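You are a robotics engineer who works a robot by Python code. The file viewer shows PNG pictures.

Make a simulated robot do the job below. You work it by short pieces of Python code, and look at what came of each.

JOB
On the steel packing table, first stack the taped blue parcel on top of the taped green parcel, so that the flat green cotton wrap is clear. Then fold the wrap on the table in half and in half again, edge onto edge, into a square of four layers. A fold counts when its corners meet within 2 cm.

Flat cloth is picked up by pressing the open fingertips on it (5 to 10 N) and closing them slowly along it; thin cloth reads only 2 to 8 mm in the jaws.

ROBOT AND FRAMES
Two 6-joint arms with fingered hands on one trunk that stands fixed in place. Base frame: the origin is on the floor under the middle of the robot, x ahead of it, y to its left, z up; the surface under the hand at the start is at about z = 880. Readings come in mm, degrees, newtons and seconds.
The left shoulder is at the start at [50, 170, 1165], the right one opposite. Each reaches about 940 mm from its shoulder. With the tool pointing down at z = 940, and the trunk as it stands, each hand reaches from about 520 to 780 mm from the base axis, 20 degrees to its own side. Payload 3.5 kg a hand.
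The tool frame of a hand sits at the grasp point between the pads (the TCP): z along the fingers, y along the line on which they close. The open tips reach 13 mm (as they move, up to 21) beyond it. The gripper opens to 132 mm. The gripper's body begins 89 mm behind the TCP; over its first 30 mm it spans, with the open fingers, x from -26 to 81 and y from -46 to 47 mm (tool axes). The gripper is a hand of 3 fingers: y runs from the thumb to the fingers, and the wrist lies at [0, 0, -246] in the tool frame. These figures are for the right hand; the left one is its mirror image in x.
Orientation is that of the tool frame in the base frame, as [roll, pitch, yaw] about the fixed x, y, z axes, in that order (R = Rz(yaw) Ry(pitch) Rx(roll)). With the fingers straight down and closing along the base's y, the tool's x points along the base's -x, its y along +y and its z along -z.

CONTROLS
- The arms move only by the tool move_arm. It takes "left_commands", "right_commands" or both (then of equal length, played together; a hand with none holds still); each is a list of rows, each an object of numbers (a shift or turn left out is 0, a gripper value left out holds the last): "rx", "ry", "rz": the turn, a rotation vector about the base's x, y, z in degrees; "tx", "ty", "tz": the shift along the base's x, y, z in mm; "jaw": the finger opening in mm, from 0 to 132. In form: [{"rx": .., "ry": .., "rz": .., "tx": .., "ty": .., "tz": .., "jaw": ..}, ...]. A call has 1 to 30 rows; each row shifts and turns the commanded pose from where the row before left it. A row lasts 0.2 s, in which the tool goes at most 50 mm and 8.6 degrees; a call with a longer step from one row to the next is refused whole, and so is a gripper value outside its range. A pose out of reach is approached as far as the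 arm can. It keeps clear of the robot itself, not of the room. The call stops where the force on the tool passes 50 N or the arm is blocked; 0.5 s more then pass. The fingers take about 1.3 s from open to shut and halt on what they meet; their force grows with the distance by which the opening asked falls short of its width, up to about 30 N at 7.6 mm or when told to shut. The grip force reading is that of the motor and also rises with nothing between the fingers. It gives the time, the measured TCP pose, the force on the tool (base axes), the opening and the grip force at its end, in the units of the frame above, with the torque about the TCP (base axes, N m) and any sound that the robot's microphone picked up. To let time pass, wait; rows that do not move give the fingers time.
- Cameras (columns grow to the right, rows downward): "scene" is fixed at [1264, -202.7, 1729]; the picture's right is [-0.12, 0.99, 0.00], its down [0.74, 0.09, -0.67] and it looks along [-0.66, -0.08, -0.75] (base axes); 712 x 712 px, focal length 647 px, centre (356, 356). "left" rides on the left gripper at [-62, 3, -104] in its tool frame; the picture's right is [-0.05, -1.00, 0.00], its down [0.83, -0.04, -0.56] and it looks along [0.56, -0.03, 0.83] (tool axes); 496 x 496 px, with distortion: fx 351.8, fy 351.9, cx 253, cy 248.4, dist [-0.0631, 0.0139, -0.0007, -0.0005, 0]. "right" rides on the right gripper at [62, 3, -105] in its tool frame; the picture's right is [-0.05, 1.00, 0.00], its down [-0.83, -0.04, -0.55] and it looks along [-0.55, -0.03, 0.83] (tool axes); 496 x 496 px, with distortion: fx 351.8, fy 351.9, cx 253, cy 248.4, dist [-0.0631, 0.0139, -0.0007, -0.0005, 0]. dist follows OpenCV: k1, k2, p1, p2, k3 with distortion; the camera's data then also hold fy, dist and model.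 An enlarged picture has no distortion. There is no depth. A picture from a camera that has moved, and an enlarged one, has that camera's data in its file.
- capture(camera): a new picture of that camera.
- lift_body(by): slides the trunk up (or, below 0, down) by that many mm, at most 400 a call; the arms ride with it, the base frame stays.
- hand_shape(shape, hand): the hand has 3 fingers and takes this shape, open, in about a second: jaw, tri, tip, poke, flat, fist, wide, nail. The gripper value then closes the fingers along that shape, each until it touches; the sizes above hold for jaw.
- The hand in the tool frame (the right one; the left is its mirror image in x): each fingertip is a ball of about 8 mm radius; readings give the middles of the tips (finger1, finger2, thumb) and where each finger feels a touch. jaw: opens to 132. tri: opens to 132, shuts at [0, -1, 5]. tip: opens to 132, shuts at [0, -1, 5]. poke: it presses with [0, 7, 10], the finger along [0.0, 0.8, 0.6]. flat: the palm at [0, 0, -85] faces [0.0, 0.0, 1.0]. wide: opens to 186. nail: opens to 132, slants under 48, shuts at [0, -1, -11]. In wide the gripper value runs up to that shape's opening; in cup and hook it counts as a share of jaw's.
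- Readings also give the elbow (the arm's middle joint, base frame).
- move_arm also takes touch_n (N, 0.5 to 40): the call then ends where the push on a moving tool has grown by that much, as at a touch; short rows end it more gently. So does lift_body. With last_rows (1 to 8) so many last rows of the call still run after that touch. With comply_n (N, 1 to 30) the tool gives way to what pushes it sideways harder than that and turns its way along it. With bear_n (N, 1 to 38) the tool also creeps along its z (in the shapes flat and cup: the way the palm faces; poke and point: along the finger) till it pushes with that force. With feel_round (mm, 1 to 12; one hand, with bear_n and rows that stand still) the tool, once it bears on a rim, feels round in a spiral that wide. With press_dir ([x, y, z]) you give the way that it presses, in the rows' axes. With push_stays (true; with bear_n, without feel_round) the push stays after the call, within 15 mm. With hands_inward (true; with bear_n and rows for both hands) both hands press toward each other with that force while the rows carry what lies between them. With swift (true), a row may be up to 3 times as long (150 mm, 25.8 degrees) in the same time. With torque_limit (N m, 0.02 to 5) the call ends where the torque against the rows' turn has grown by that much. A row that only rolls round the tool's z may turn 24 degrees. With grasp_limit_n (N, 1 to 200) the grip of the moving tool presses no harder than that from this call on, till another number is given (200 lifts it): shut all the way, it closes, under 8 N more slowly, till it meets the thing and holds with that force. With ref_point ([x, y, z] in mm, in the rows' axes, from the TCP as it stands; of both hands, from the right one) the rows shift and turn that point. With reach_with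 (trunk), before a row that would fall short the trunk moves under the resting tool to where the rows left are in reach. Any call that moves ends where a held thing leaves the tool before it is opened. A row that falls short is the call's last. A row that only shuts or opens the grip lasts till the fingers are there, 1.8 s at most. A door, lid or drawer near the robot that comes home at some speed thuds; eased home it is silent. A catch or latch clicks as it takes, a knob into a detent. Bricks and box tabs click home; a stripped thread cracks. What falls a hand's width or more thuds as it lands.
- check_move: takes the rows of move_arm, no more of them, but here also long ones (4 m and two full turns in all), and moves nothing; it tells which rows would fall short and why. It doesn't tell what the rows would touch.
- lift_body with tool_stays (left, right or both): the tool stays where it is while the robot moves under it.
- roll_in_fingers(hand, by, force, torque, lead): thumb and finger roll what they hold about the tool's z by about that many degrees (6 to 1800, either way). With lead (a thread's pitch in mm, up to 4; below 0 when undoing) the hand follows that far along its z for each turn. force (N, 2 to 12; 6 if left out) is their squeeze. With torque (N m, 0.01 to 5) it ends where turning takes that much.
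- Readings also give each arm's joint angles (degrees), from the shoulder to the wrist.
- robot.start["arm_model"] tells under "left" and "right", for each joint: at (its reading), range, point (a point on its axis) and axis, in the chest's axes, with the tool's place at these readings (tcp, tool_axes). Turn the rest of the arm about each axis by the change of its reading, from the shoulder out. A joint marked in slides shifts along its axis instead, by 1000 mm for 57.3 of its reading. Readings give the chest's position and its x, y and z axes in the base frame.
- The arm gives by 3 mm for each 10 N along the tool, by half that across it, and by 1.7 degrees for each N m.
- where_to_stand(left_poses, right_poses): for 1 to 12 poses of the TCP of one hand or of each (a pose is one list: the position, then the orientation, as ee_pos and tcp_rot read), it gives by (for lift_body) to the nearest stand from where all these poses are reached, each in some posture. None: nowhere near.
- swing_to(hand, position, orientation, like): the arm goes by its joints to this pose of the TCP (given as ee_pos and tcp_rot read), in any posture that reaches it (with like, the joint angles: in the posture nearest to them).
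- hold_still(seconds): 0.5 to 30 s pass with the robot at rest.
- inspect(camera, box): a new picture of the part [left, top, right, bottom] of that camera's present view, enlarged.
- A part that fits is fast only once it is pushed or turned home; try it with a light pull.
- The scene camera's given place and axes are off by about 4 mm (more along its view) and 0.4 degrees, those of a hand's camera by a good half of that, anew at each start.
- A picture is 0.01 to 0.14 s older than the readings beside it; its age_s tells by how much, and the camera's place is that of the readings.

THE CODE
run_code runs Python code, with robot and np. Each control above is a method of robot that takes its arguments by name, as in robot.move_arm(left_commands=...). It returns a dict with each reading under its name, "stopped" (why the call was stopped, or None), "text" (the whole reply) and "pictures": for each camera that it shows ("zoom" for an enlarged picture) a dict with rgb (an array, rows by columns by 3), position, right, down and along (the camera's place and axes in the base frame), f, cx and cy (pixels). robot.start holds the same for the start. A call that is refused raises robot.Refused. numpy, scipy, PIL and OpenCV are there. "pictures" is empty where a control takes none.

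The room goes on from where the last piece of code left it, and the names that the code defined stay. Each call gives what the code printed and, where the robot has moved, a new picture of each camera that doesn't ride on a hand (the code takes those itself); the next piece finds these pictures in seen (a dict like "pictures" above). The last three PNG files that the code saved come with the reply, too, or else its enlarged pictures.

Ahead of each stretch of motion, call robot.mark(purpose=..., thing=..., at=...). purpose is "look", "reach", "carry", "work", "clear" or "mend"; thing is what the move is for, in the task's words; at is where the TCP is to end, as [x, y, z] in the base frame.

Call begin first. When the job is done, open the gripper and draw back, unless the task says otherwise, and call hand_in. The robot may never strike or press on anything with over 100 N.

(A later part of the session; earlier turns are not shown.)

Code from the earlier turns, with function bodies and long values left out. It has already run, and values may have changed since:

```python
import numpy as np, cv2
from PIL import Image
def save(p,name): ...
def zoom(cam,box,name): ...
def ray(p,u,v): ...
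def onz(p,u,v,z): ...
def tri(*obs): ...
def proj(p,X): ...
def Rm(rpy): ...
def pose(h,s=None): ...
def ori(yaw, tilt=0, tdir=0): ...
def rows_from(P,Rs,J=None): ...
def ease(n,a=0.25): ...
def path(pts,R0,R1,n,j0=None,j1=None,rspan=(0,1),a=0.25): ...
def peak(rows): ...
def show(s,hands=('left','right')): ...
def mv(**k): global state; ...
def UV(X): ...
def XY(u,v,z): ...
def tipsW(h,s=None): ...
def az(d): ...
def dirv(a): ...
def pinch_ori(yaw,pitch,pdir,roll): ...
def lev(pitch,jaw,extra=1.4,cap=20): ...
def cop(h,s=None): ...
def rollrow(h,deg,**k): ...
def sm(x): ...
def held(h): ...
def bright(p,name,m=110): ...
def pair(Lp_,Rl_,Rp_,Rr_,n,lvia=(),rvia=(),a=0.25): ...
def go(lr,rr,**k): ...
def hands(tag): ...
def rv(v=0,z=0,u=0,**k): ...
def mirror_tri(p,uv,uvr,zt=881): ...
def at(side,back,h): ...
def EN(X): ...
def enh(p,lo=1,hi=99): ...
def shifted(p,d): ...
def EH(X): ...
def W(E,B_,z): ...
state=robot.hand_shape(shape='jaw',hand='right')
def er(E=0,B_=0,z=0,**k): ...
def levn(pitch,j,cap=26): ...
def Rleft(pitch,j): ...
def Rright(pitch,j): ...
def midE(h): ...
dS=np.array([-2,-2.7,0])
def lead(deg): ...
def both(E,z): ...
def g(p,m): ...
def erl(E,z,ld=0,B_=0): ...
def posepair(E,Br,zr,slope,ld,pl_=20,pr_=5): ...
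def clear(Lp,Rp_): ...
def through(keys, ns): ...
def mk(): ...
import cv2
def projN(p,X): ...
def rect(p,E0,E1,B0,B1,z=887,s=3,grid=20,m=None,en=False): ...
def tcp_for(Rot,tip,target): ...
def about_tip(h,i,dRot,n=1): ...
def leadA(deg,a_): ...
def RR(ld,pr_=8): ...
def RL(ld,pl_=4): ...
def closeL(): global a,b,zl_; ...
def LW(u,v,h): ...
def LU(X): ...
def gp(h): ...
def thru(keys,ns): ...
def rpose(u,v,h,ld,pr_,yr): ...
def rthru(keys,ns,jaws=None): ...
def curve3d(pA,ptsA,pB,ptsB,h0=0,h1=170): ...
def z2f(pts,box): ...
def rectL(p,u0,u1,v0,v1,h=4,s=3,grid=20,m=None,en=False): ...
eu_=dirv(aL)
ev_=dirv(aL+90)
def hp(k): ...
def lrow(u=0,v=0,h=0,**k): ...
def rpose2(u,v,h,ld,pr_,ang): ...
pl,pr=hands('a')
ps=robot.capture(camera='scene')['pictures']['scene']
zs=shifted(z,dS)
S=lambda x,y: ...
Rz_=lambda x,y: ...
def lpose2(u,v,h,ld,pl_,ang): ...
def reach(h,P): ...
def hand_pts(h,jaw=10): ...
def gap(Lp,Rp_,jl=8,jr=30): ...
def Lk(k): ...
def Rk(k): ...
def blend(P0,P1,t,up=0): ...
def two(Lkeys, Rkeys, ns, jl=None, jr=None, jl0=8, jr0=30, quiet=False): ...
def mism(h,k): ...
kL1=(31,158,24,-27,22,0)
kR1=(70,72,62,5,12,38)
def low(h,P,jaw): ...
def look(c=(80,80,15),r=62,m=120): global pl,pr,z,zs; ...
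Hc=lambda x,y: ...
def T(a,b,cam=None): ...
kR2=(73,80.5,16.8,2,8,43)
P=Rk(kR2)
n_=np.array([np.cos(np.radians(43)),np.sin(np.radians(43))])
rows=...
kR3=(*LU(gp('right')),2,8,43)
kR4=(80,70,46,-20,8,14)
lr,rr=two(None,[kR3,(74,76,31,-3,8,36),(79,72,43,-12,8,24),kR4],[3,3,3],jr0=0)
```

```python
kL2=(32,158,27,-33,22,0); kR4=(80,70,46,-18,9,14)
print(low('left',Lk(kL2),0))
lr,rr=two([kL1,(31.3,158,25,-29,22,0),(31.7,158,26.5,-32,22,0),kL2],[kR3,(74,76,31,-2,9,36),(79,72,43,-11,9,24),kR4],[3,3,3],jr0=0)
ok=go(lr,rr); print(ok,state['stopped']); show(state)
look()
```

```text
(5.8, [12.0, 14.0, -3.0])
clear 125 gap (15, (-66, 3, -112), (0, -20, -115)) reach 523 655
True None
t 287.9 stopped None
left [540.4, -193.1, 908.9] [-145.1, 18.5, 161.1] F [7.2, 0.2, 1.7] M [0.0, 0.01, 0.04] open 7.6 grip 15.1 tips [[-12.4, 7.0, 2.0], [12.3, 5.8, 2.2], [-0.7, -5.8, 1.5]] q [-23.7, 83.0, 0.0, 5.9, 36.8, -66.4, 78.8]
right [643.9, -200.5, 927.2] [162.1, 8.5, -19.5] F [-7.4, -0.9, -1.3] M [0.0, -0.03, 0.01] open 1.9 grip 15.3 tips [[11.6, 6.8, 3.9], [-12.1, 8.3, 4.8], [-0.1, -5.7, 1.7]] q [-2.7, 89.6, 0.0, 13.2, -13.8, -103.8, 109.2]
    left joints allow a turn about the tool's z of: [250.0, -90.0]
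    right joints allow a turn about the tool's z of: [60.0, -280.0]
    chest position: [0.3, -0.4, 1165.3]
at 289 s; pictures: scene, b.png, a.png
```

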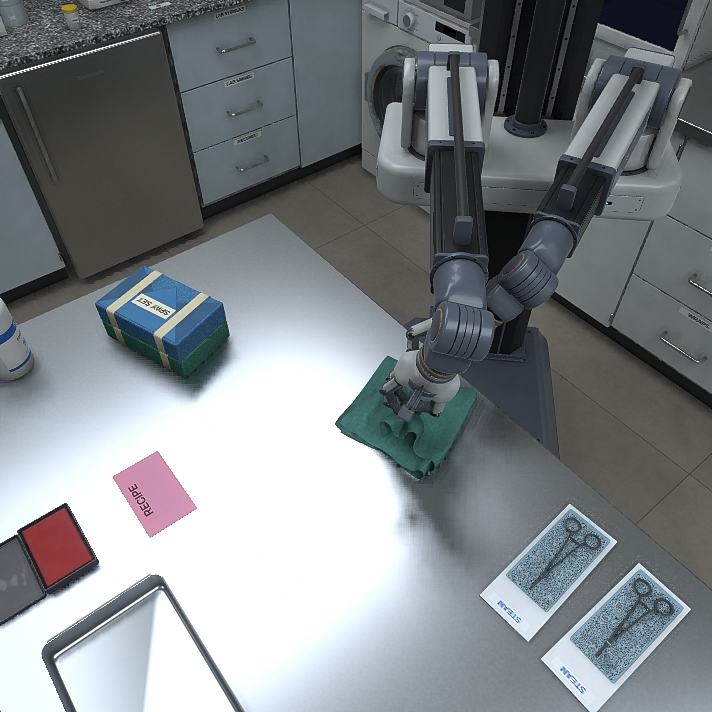

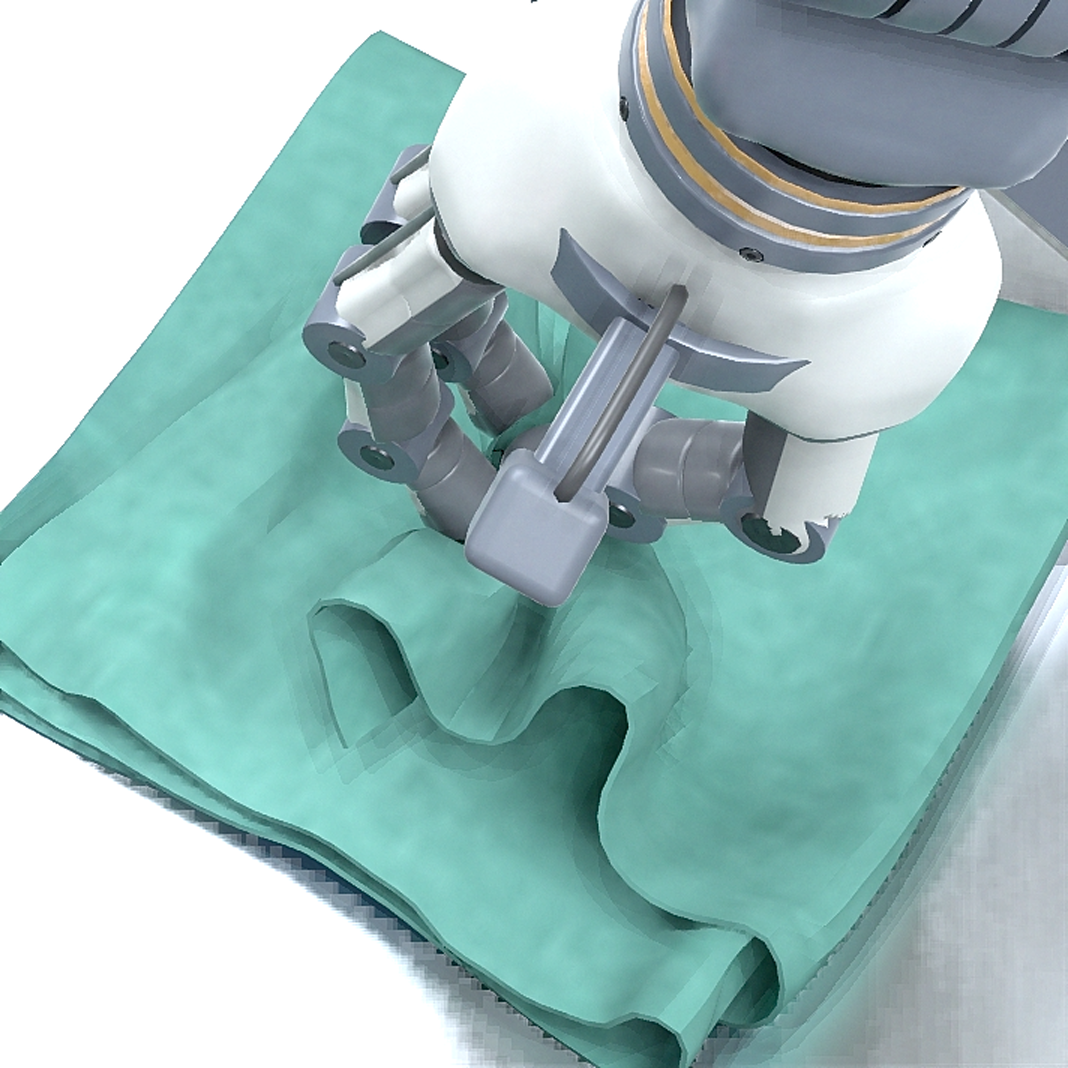

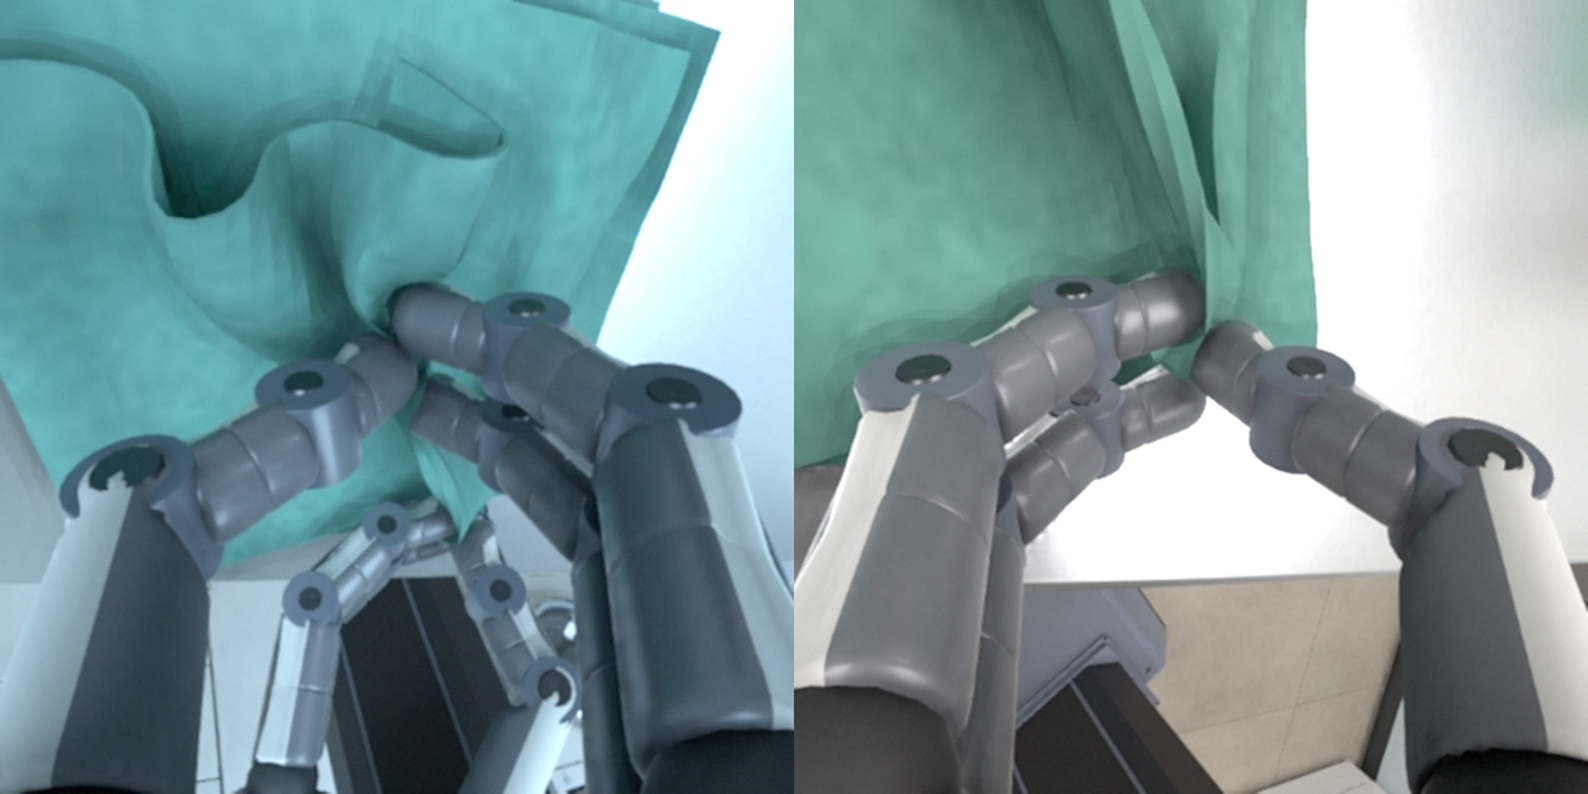

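```python
print('vertex',T((345,747),(401,58)))
print('ridge',T((313,612),(503,140)))
print('edge'); curve3d(zs,[S(345,603),S(385,620),S(410,675),S(430,718),S(480,742),S(525,728),S(555,697),S(590,686),S(625,705),S(620,760),S(600,820),S(625,880),S(690,920)],pr,[Hc(503,140),Hc(490,157),Hc(450,158),Hc(390,135),Hc(335,121),Hc(290,130),Hc(262,150),Hc(250,185),Hc(220,210),Hc(185,217),Hc(160,205),Hc(150,170),Hc(148,115),Hc(120,80),Hc(60,60),Hc(0,58)],0,70)
print('F',LU(onz(pr,*Hc(690,52),891)).round(1),'R',LU(onz(pr,*Hc(720,32),892)).round(1))
print([LU(t).round(1) for t in tipsW('right')],[LU(t).round(1) for t in tipsW('left')])
zr=robot.inspect(camera='right',box=[150,0,380,230])['pictures']['zoom']
Image.fromarray(cv2.resize(enh(zr),(900,900),interpolation=cv2.INTER_CUBIC)).save('a.png')
zl=robot.inspect(camera='left',box=[130,0,370,240])['pictures']['zoom']
Image.fromarray(cv2.resize(enh(zl),(900,900),interpolation=cv2.INTER_CUBIC)).save('b.png')
```

```text
vertex (array([81.3, 17.4, 18.3]), [0.7, 0.7])
ridge (array([66.7, 25.5, 39. ]), [0.0, 0.0])
edge
(230.0, 402.0) 0.4 [72.0, 28.0, 44.0]
(256.6666666666667, 413.3333333333333) 0.8 [81.0, 28.0, 46.0]
(273.3333333333333, 450.0) 0.5 [86.0, 29.0, 33.0]
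(286.6666666666667, 478.6666666666667) 0.5 [89.0, 31.0, 20.0]
(320.0, 494.6666666666667) 0.1 [100.0, 32.0, 21.0]
(350.0, 485.3333333333333) 0.4 [108.0, 32.0, 32.0]
(370.0, 464.6666666666667) 0.3 [112.0, 35.0, 42.0]
(393.3333333333333, 457.3333333333333) 0.6 [117.0, 39.0, 44.0]
(416.6666666666667, 470.0) 0.3 [121.0, 44.0, 37.0]
(413.3333333333333, 506.6666666666667) 0.3 [128.0, 32.0, 40.0]
(400.0, 546.6666666666666) 7.4 [131.0, 23.0, 34.0]
(416.6666666666667, 586.6666666666666) 0.4 [133.0, 30.0, 10.0]
(460.0, 613.3333333333334) 0.4 [149.0, 26.0, 16.0]
F [ 5.3  5.2 10.5] R [-0.3 -0.4 11.5]
[array([75.1, 58.4, 43.4]), array([68.7, 81.1, 46.5]), array([85. , 72.6, 43.4])] [array([ 40.4, 151. ,  27. ]), array([ 34.2, 173.8,  19.6]), array([ 27.5, 162.1,  30.6])]
at 293 s; pictures: a.png, b.png
```

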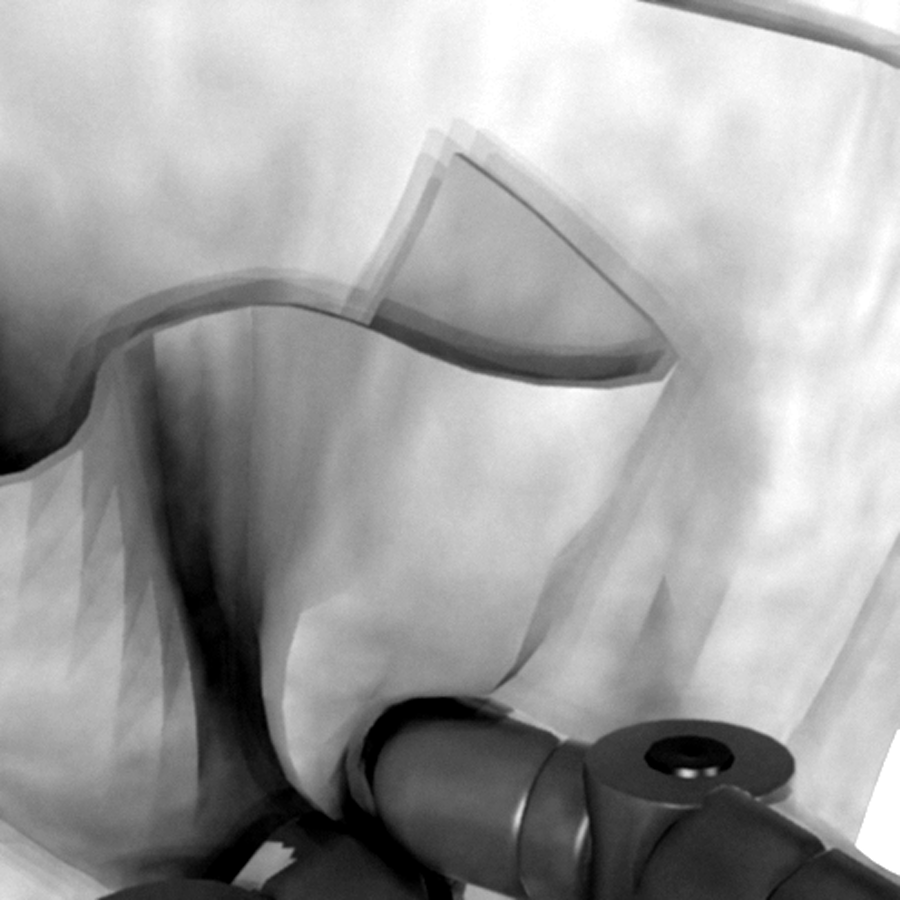

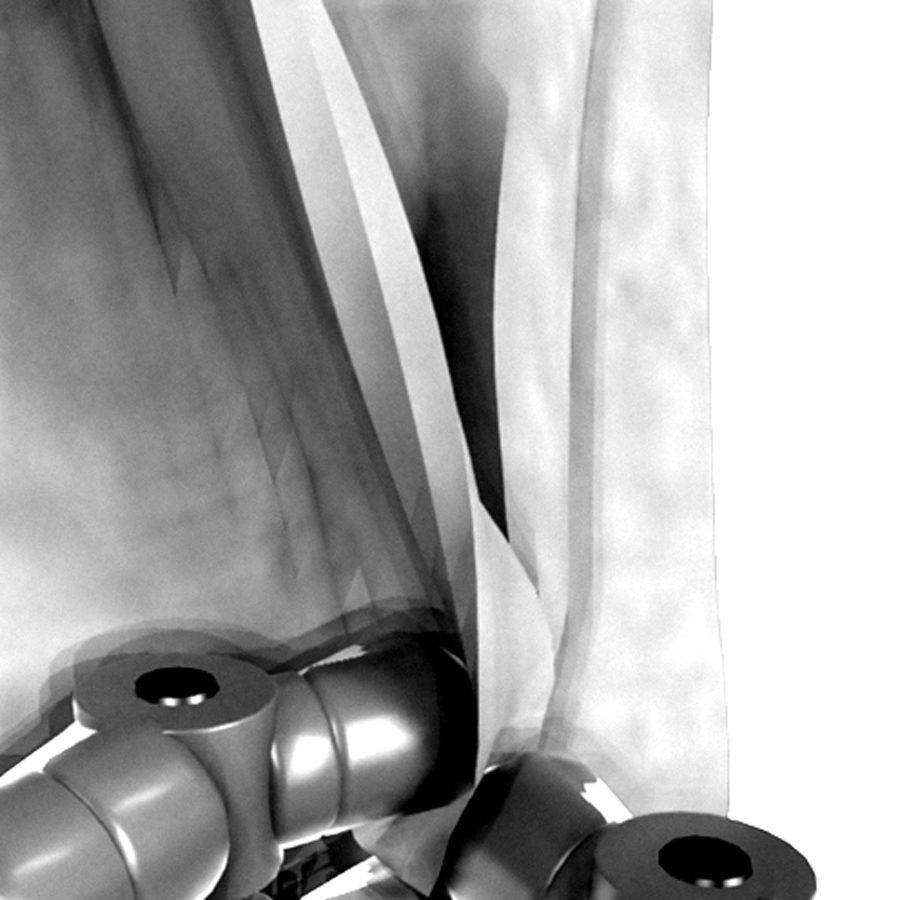

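```python
for kl in ((32,158,27,-33,22,0),(33,157,32,-42,22,0),(33,157,34,-42,30,0),(34,156,38,-50,25,0),(33,157,34,-42,30,-10),(33,157,34,-42,22,15)):
    Lp=Lk(kl); print(kl,'low',low('left',Lp,0),'reach',reach('left',Lp))
    for kr in ((68,70,46,-35,9,10),(68,70,44,-45,9,10),(68,70,44,-45,15,5),(68,70,44,-45,9,-5),(92,79,30,-35,9,15),(92,79,34,-42,12,10)):
        Rp_=Rk(kr); print('    ',kr,clear(Lp,Rp_),gap(Lp,Rp_,0,0),reach('right',Rp_),low('right',Rp_,0))
```

```text
(32, 158, 27, -33, 22, 0) low (5.8, [12.0, 14.0, -3.0]) reach 523
     (68, 70, 46, -35, 9, 10) 86 (36, (-66, 3, -112), (0, 20, -115)) 681 (30.5, [0.0, -14.0, -3.0])
     (68, 70, 44, -45, 9, 10) 59 (36, (-66, 3, -112), (-12, 37, -88)) 699 (25.8, [0.0, -14.0, -3.0])
     (68, 70, 44, -45, 15, 5) 78 (47, (-66, 3, -112), (-12, 42, -72)) 730 (25.7, [0.0, -14.0, -3.0])
     (68, 70, 44, -45, 9, -5) 83 (43, (-66, 3, -112), (-12, 42, -72)) 730 (25.8, [0.0, -14.0, -3.0])
     (92, 79, 30, -35, 9, 15) 59 (29, (-66, 3, -112), (-12, 37, -88)) 681 (14.5, [0.0, -14.0, -3.0])
     (92, 79, 34, -42, 12, 10) 53 (34, (-66, 3, -112), (-12, 42, -72)) 714 (16.5, [0.0, -14.0, -3.0])
(33, 157, 32, -42, 22, 0) low (9.3, [12.0, 14.0, -3.0]) reach 531
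     (68, 70, 46, -35, 9, 10) 113 (32, (-66, 3, -112), (0, 0, -115)) 681 (30.5, [0.0, -14.0, -3.0])
     (68, 70, 44, -45, 9, 10) 85 (32, (-66, 3, -112), (0, 20, -115)) 699 (25.8, [0.0, -14.0, -3.0])
     (68, 70, 44, -45, 15, 5) 103 (49, (-66, 3, -112), (0, 20, -115)) 730 (25.7, [0.0, -14.0, -3.0])
     (68, 70, 44, -45, 9, -5) 109 (46, (-66, 3, -112), (-12, 40, -80)) 730 (25.8, [0.0, -14.0, -3.0])
     (92, 79, 30, -35, 9, 15) 86 (23, (-66, 3, -112), (0, 20, -115)) 681 (14.5, [0.0, -14.0, -3.0])
     (92, 79, 34, -42, 12, 10) 79 (31, (-66, 3, -112), (-12, 40, -80)) 714 (16.5, [0.0, -14.0, -3.0])
(33, 157, 34, -42, 30, 0) low (9.3, [12.0, 14.0, -3.0]) reach 501
     (68, 70, 46, -35, 9, 10) 128 (49, (-66, 3, -112), (0, 0, -115)) 681 (30.5, [0.0, -14.0, -3.0])
     (68, 70, 44, -45, 9, 10) 101 (49, (-66, 3, -112), (0, 20, -115)) 699 (25.8, [0.0, -14.0, -3.0])
     (68, 70, 44, -45, 15, 5) 118 (52, (-12, 8, 4), (-12, 8, 4)) 730 (25.7, [0.0, -14.0, -3.0])
     (68, 70, 44, -45, 9, -5) 123 (52, (-12, 8, 4), (-12, 8, 4)) 730 (25.8, [0.0, -14.0, -3.0])
     (92, 79, 30, -35, 9, 15) 102 (39, (-66, 3, -112), (0, 20, -115)) 681 (14.5, [0.0, -14.0, -3.0])
     (92, 79, 34, -42, 12, 10) 95 (49, (-66, 3, -112), (-12, 40, -80)) 714 (16.5, [0.0, -14.0, -3.0])
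(34, 156, 38, -50, 25, 0) low (10.4, [12.0, 50.0, -47.0]) reach 528
     (68, 70, 46, -35, 9, 10) 142 (34, (-66, 3, -112), (0, -20, -115)) 681 (30.5, [0.0, -14.0, -3.0])
     (68, 70, 44, -45, 9, 10) 113 (34, (-66, 3, -112), (0, 0, -115)) 699 (25.8, [0.0, -14.0, -3.0])
     (68, 70, 44, -45, 15, 5) 131 (50, (-12, 8, 4), (-12, 8, 4)) 730 (25.7, [0.0, -14.0, -3.0])
     (68, 70, 44, -45, 9, -5) 136 (50, (-12, 8, 4), (-12, 8, 4)) 730 (25.8, [0.0, -14.0, -3.0])
     (92, 79, 30, -35, 9, 15) 114 (25, (-66, 3, -112), (0, 0, -115)) 681 (14.5, [0.0, -14.0, -3.0])
     (92, 79, 34, -42, 12, 10) 107 (36, (-66, 3, -112), (0, 20, -115)) 714 (16.5, [0.0, -14.0, -3.0])
(33, 157, 34, -42, 30, -10) low (9.3, [12.0, 14.0, -3.0]) reach 530
     (68, 70, 46, -35, 9, 10) 127 (34, (-66, 3, -112), (0, 0, -115)) 681 (30.5, [0.0, -14.0, -3.0])
     (68, 70, 44, -45, 9, 10) 98 (34, (-66, 3, -112), (0, 20, -115)) 699 (25.8, [0.0, -14.0, -3.0])
     (68, 70, 44, -45, 15, 5) 116 (51, (-12, 14, -3), (-12, 8, 4)) 730 (25.7, [0.0, -14.0, -3.0])
     (68, 70, 44, -45, 9, -5) 122 (48, (-66, 3, -112), (-12, 40, -80)) 730 (25.8, [0.0, -14.0, -3.0])
     (92, 79, 30, -35, 9, 15) 99 (25, (-66, 3, -112), (0, 20, -115)) 681 (14.5, [0.0, -14.0, -3.0])
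     (92, 79, 34, -42, 12, 10) 92 (34, (-66, 3, -112), (-12, 40, -80)) 714 (16.5, [0.0, -14.0, -3.0])
(33, 157, 34, -42, 22, 15) low (11.3, [12.0, 14.0, -3.0]) reach 491
     (68, 70, 46, -35, 9, 10) 112 (53, (-12, 8, 4), (-12, 8, 4)) 681 (30.5, [0.0, -14.0, -3.0])
     (68, 70, 44, -45, 9, 10) 86 (53, (-12, 8, 4), (-12, 8, 4)) 699 (25.8, [0.0, -14.0, -3.0])
     (68, 70, 44, -45, 15, 5) 102 (54, (-12, 8, 4), (-12, 8, 4)) 730 (25.7, [0.0, -14.0, -3.0])
     (68, 70, 44, -45, 9, -5) 107 (53, (-12, 8, 4), (-12, 8, 4)) 730 (25.8, [0.0, -14.0, -3.0])
     (92, 79, 30, -35, 9, 15) 87 (45, (-66, 3, -112), (0, 20, -115)) 681 (14.5, [0.0, -14.0, -3.0])
     (92, 79, 34, -42, 12, 10) 80 (54, (-12, 14, -3), (-12, 8, 4)) 714 (16.5, [0.0, -14.0, -3.0])
at 293 s; pictures: none, as the robot has not moved
```

```python
kL3=(33,157,33,-42,29,0); kR5=(75,71,35,-35,9,10)
lr,rr=two([kL2,(32.6,157.3,31,-39,26.5,0),kL3],[kR4,(77,72.5,41,-26,9,12),kR5],[2,3],jr0=0)
robot.mark(purpose='work',thing='fold the green cotton wrap: top corner',at=[float(x) for x in Rk(kR5)[0]])
ok=go(lr,rr); print(ok,state['stopped']); show(state)
look()
```

```text
clear 119 gap (33, (-66, 3, -112), (0, -20, -115)) reach 523 686
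True None
t 294.5 stopped None
left [538.5, -193.7, 912.6] [-134.2, 21.4, 169.3] F [4.1, -0.9, -0.4] M [-0.03, 0.05, 0.0] open 7.1 grip 14.5 tips [[-12.5, 7.4, 2.4], [12.3, 5.8, 2.2], [-0.7, -5.8, 1.5]] q [-21.1, 79.4, 0.0, 4.7, 49.4, -60.6, 73.1]
right [643.5, -202.9, 918.4] [144.5, 7.5, -26.8] F [-4.2, -0.2, 0.1] M [0.01, -0.01, 0.07] open 0.4 grip 15.4 tips [[11.6, 6.8, 3.9], [-11.7, 7.7, 5.5], [-0.1, -5.7, 1.7]] q [-7.1, 86.1, 0.0, 15.2, -26.9, -110.8, 117.3]
    left joints allow a turn about the tool's z of: [240.0, -100.0]
    right joints allow a turn about the tool's z of: [50.0, -290.0]
    chest position: [0.2, -0.3, 1165.4]
at 295 s; pictures: scene, b.png, a.png
```

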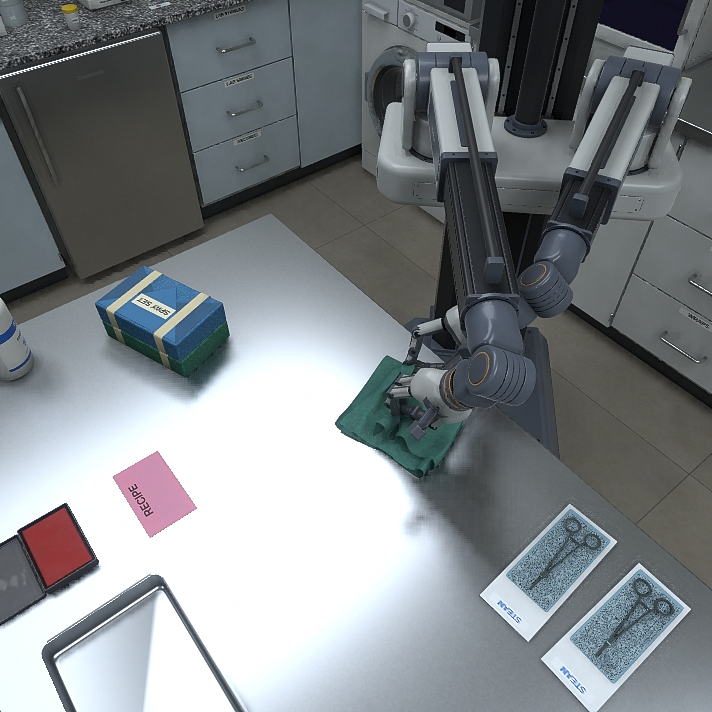

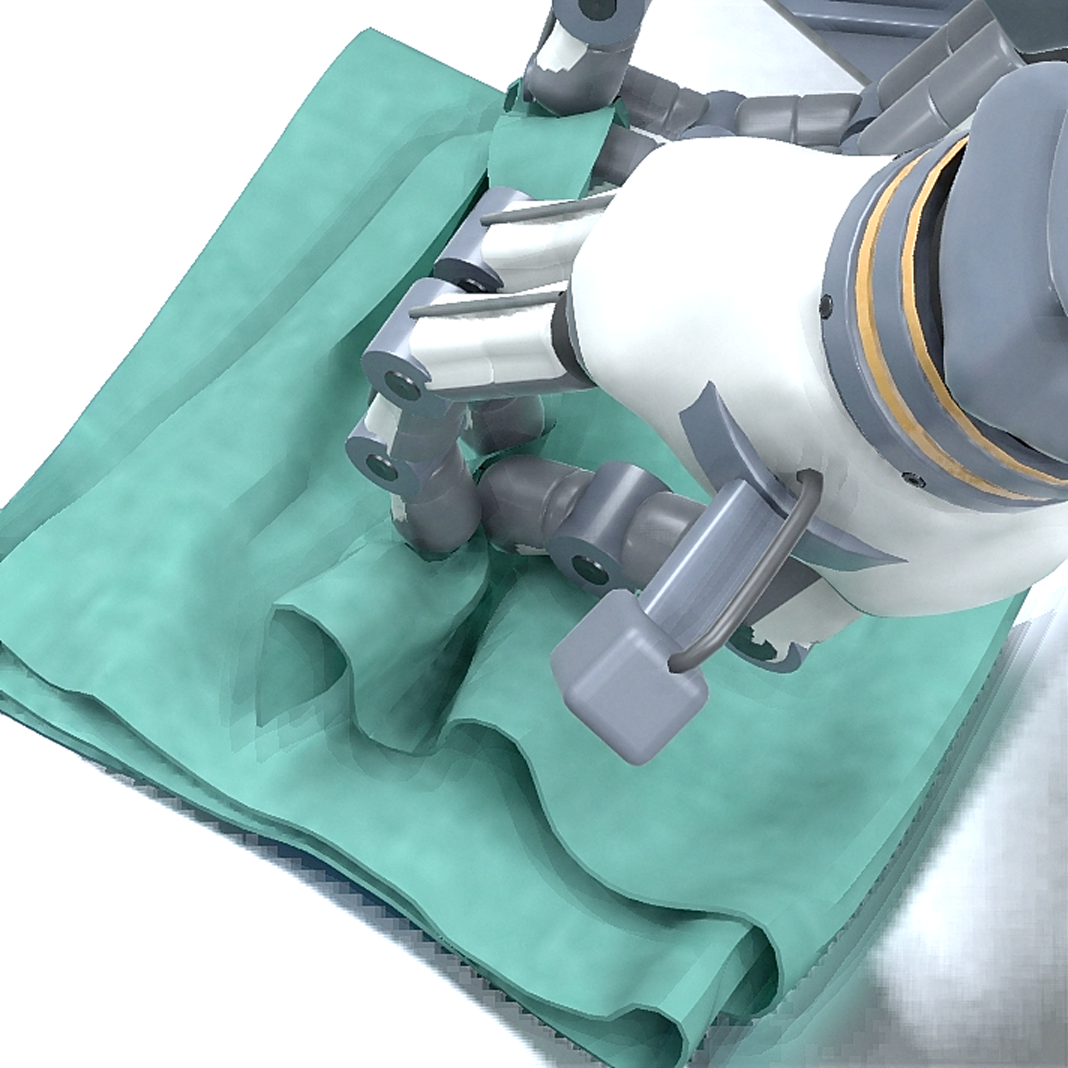

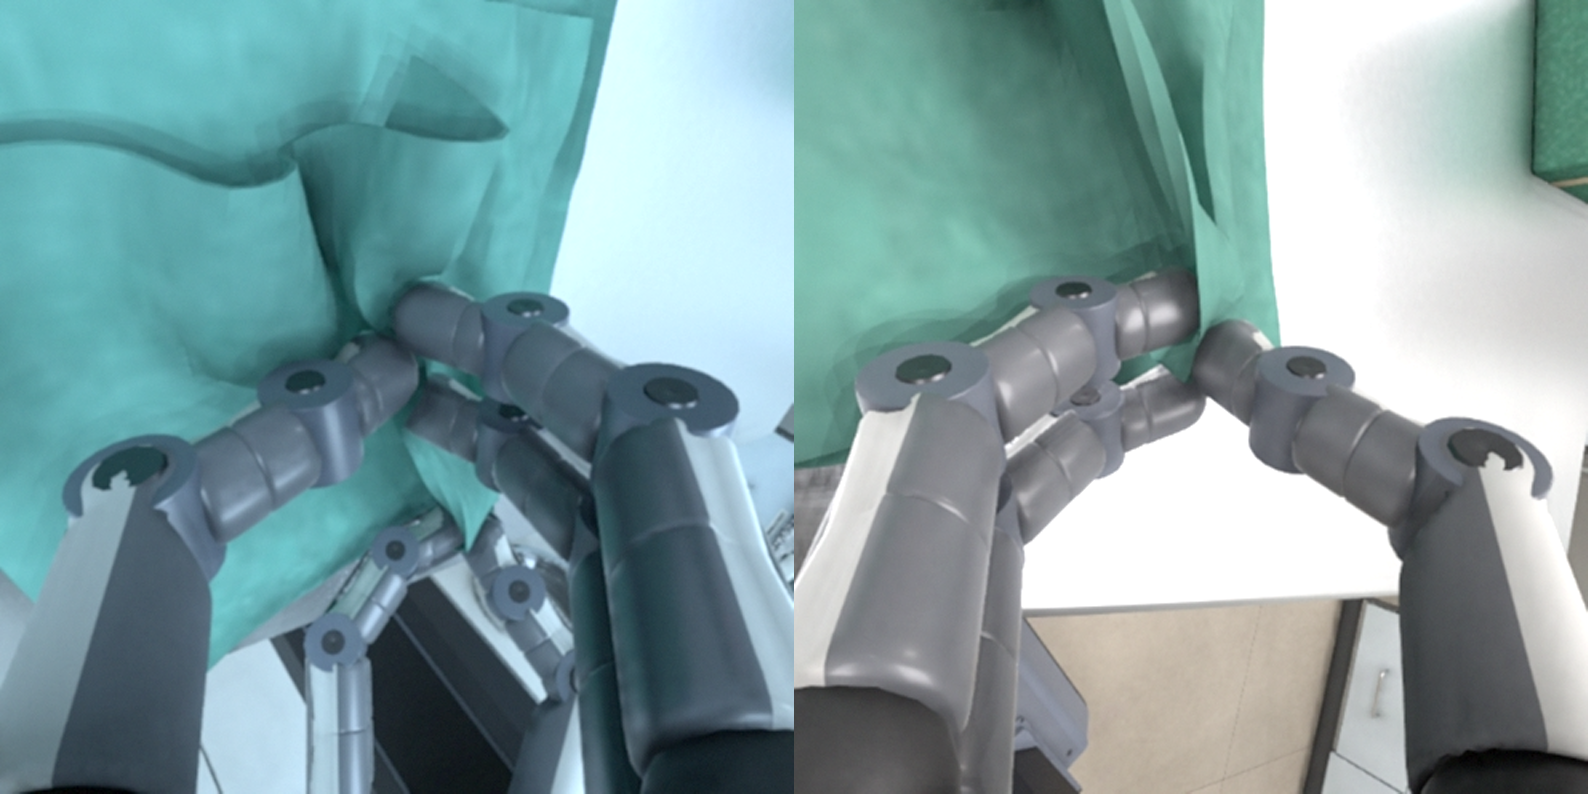

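```python
print('vertex',T((258,726),(412,56)))
print('ridge',T((273,607),(508,133)))
print('valley',T((415,753),(330,125)))
print('F',LU(onz(pr,*Hc(592,17),891)).round(1))
print([LU(t).round(1) for t in tipsW('right')],[LU(t).round(1) for t in tipsW('left')])
zr=robot.inspect(camera='right',box=[180,0,400,220])['pictures']['zoom']
Image.fromarray(cv2.resize(enh(zr),(800,800),interpolation=cv2.INTER_CUBIC)).save('a.png')
cc=proj(shifted(ps,dS),LW(55,60,20)); z2=robot.inspect(camera='scene',box=[int(cc[0]-35),int(cc[1]-35),int(cc[0]+35),int(cc[1]+35)])['pictures']['zoom']
Image.fromarray(enh(z2)).save('b.png')
```

```text
vertex (array([63.7, 14.1, 13.6]), [0.1, 0.1])
ridge (array([60.1, 22.6, 39.2]), [0.7, 0.7])
valley (array([91.1, 22.3, 24.5]), [2.5, 2.5])
F [ 6.9  4.4 10.5]
[array([71.2, 57.9, 37.2]), array([67.7, 80.9, 39.4]), array([81.7, 71.1, 33.3])] [array([ 39.7, 152.5,  30.2]), array([ 30.5, 174.3,  22.3]), array([ 26.5, 163.3,  35.3])]
at 299 s; pictures: a.png, b.png
```

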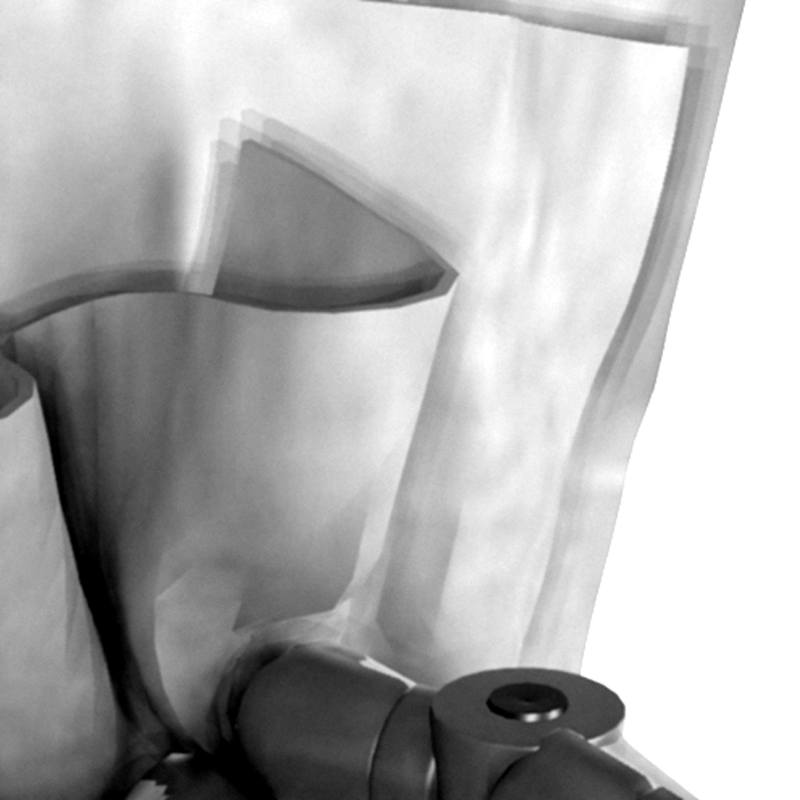

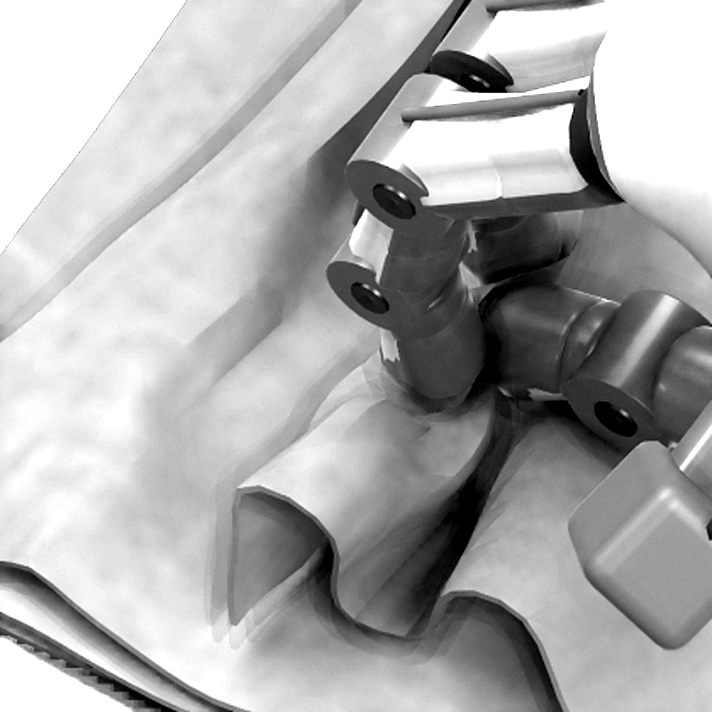

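```python
kL4=(33,157,29,-39,24,0); kR6=(98,86,18,-22,9,12)
lr,rr=two([kL3,(33,157,32,-42,28,0),(33,157,30,-41,26,0),kL4],[kR5,(77,73,26,-35,9,10),(88,79,23,-30,9,11),kR6],[2,3,3],jr0=0)
print(low('right',Rk(kR6),0),low('right',Rk((77,73,26,-35,9,10)),0),low('right',Rk((88,79,23,-30,9,11)),0))
robot.mark(purpose='work',thing='fold the green cotton wrap: lay the top hem outward',at=[float(x) for x in Rk(kR6)[0]])
ok=go(lr,rr); print(ok,state['stopped']); show(state)
look()
```

```text
clear 110 gap (24, (-66, 3, -112), (0, 20, -115)) reach 521 688
(5.7, [0.0, -8.0, 4.0]) (10.5, [0.0, -14.0, -3.0]) (8.9, [0.0, -14.0, -3.0])
True None
t 301.4 stopped None
left [541.3, -192.8, 906.8] [-138.1, 18.2, 164.2] F [5.3, 2.9, -0.1] M [-0.03, 0.01, 0.07] open 7.2 grip 15.5 tips [[-11.4, 8.0, 4.7], [11.6, 7.5, 2.9], [-0.7, -5.8, 1.5]] q [-21.4, 80.9, 0.0, 5.9, 44.6, -66.2, 75.2]
right [640.0, -174.6, 900.4] [157.3, 8.4, -22.5] F [-5.7, -3.0, 0.7] M [0.01, -0.01, 0.03] open 0.6 grip 14.6 tips [[11.6, 6.8, 3.9], [-11.9, 7.2, 5.0], [-0.1, -5.7, 1.7]] q [-6.0, 86.8, 0.0, 13.8, -16.5, -104.5, 115.3]
    left joints allow a turn about the tool's z of: [240.0, -90.0]
    right joints allow a turn about the tool's z of: [50.0, -280.0]
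    chest position: [0.2, -0.4, 1165.4]
at 302 s; pictures: scene, b.png, a.png
```

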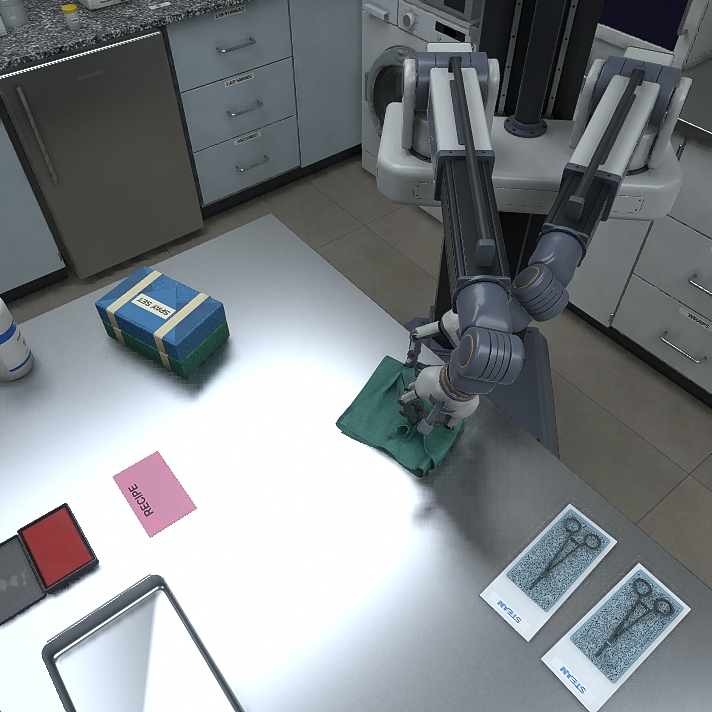

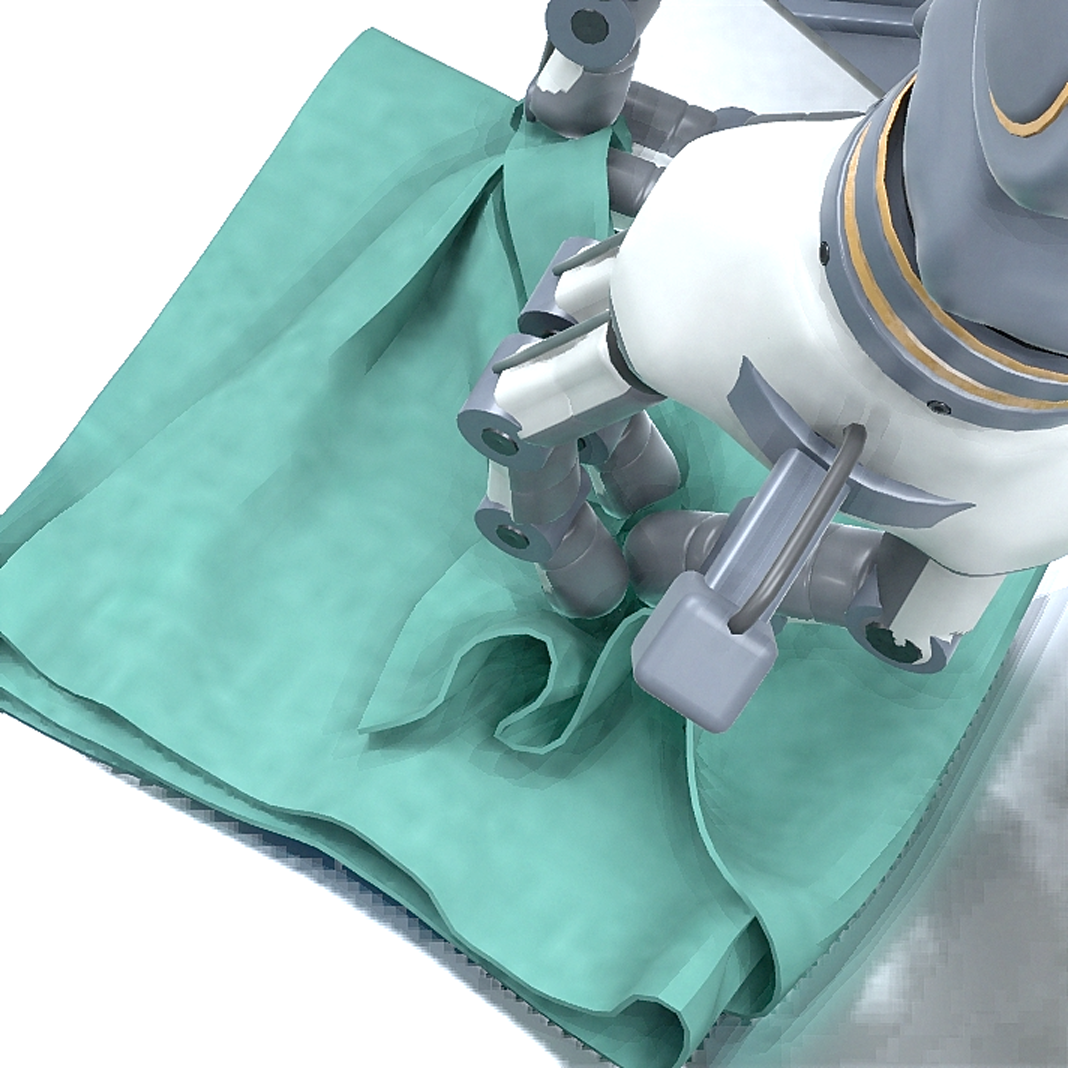

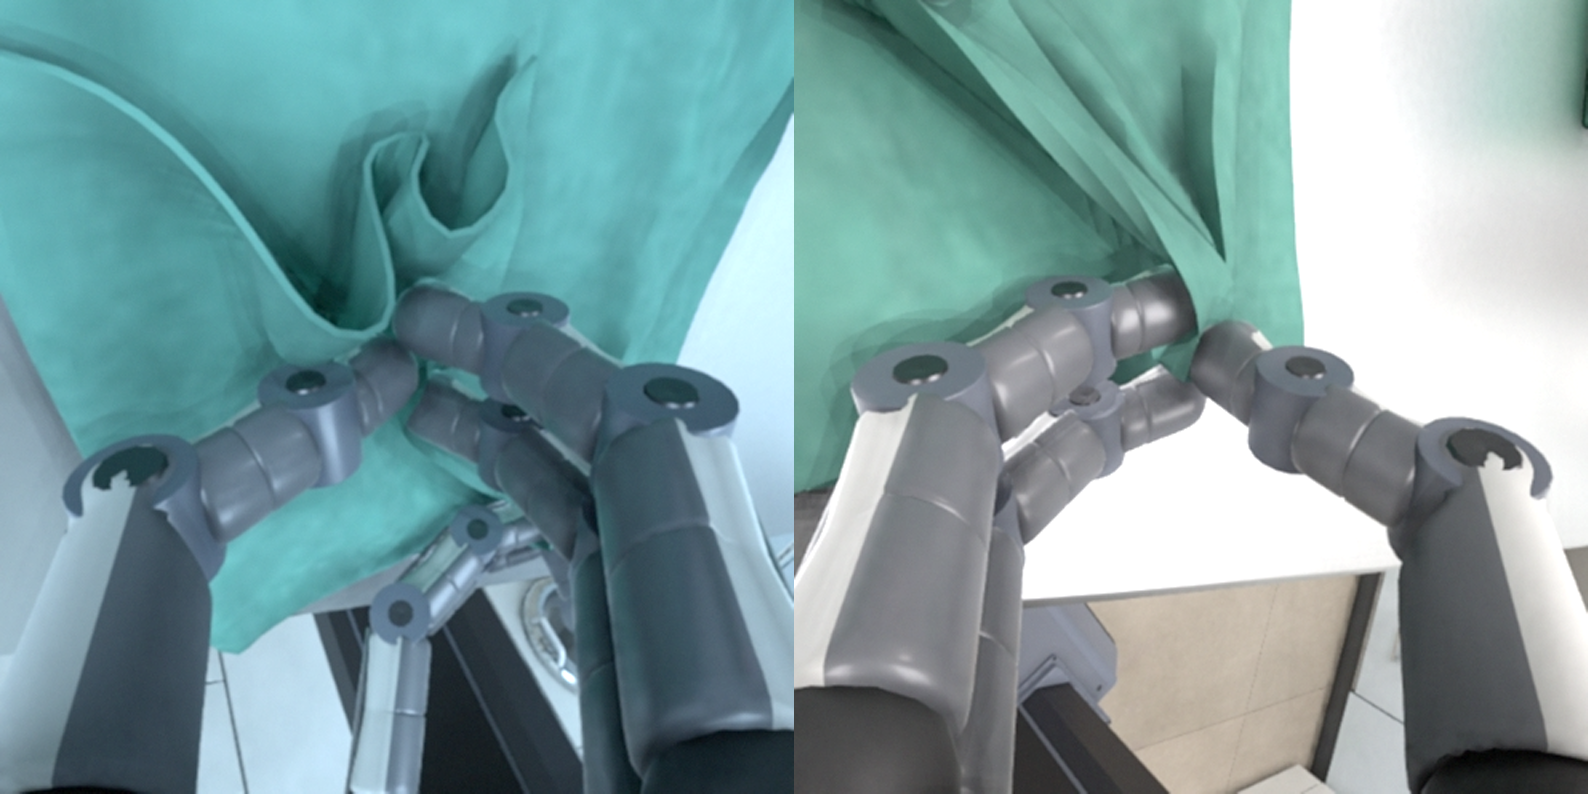

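```python
kR7=(52,16,66,26,10,10)
print('later clearance',clear(Lk((33,158,12,-2,4,0)),Rk(kR7)),gap(Lk((33,158,12,-2,4,0)),Rk(kR7),0,20))
# open with the thumb standing
y_=Rk(kR6)[1].apply([0,1,0]); yl=np.array([y_@eu_,y_@ev_,y_[2]]); print(yl)
k1=(96,88,18,-22,9,12); k2=(*(np.array(k1[:3])+yl*6),-22,9,12); k3=(*(np.array(k1[:3])+yl*11+[0,0,4]),-21,9,12)
k4=(86,80,46,-14,9,12); k5=(72,52,64,4,10,11)
lr,rr=two(None,[kR6,k1,k2,k3,k4,k5,kR7],[1,1,2,2,3,4],jr=[0,10,16,20,20,20,20,20,20,20,20,20,20],jr0=20)
robot.mark(purpose='clear',thing='green cotton wrap',at=[float(x) for x in Rk(kR7)[0]])
c=robot.check_move(right_commands=rr); print(c['text'])
if 'every row is in reach' in c['text']:
    mv(right_commands=rr); show(state); look()
```

```text
later clearance 141 (66, (-66, 3, -112), (0, -39, -25))
[-0.9 -0.2  0.4]
clear 113 gap (20, (-66, 3, -112), (0, 0, -115)) reach 524 662
every row is in reach
right fingertips at the last pose, as now bent (base frame): [[687.0, -262.0, 941.0], [664.0, -255.0, 944.0], [680.0, -250.0, 950.0]]
t 305.6 stopped None
left [540.3, -192.4, 906.8] [-138.1, 18.0, 163.9] F [-0.5, -0.2, -0.1] M [0.01, -0.01, 0.0] open 6.8 grip 15.0 tips [[-12.5, 7.3, 3.3], [11.6, 7.5, 2.9], [-0.7, -5.8, 1.5]] q [-21.6, 80.9, 0.0, 5.8, 44.6, -66.3, 75.2]
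right [677.8, -254.5, 950.0] [-153.4, 8.8, -17.3] F [0.0, 0.5, 0.1] M [0.0, -0.01, 0.0] open 21.2 grip 0.1 tips [[11.9, 18.4, 4.6], [-11.5, 18.2, 4.6], [0.2, -19.1, 4.0]] q [17.7, 90.3, 0.0, 13.6, 26.9, -98.4, 93.7]
    right joints allow a turn about the tool's z of: [70.0, -260.0]
    chest position: [0.3, -0.8, 1165.4]
at 307 s; pictures: scene, b.png, a.png
```

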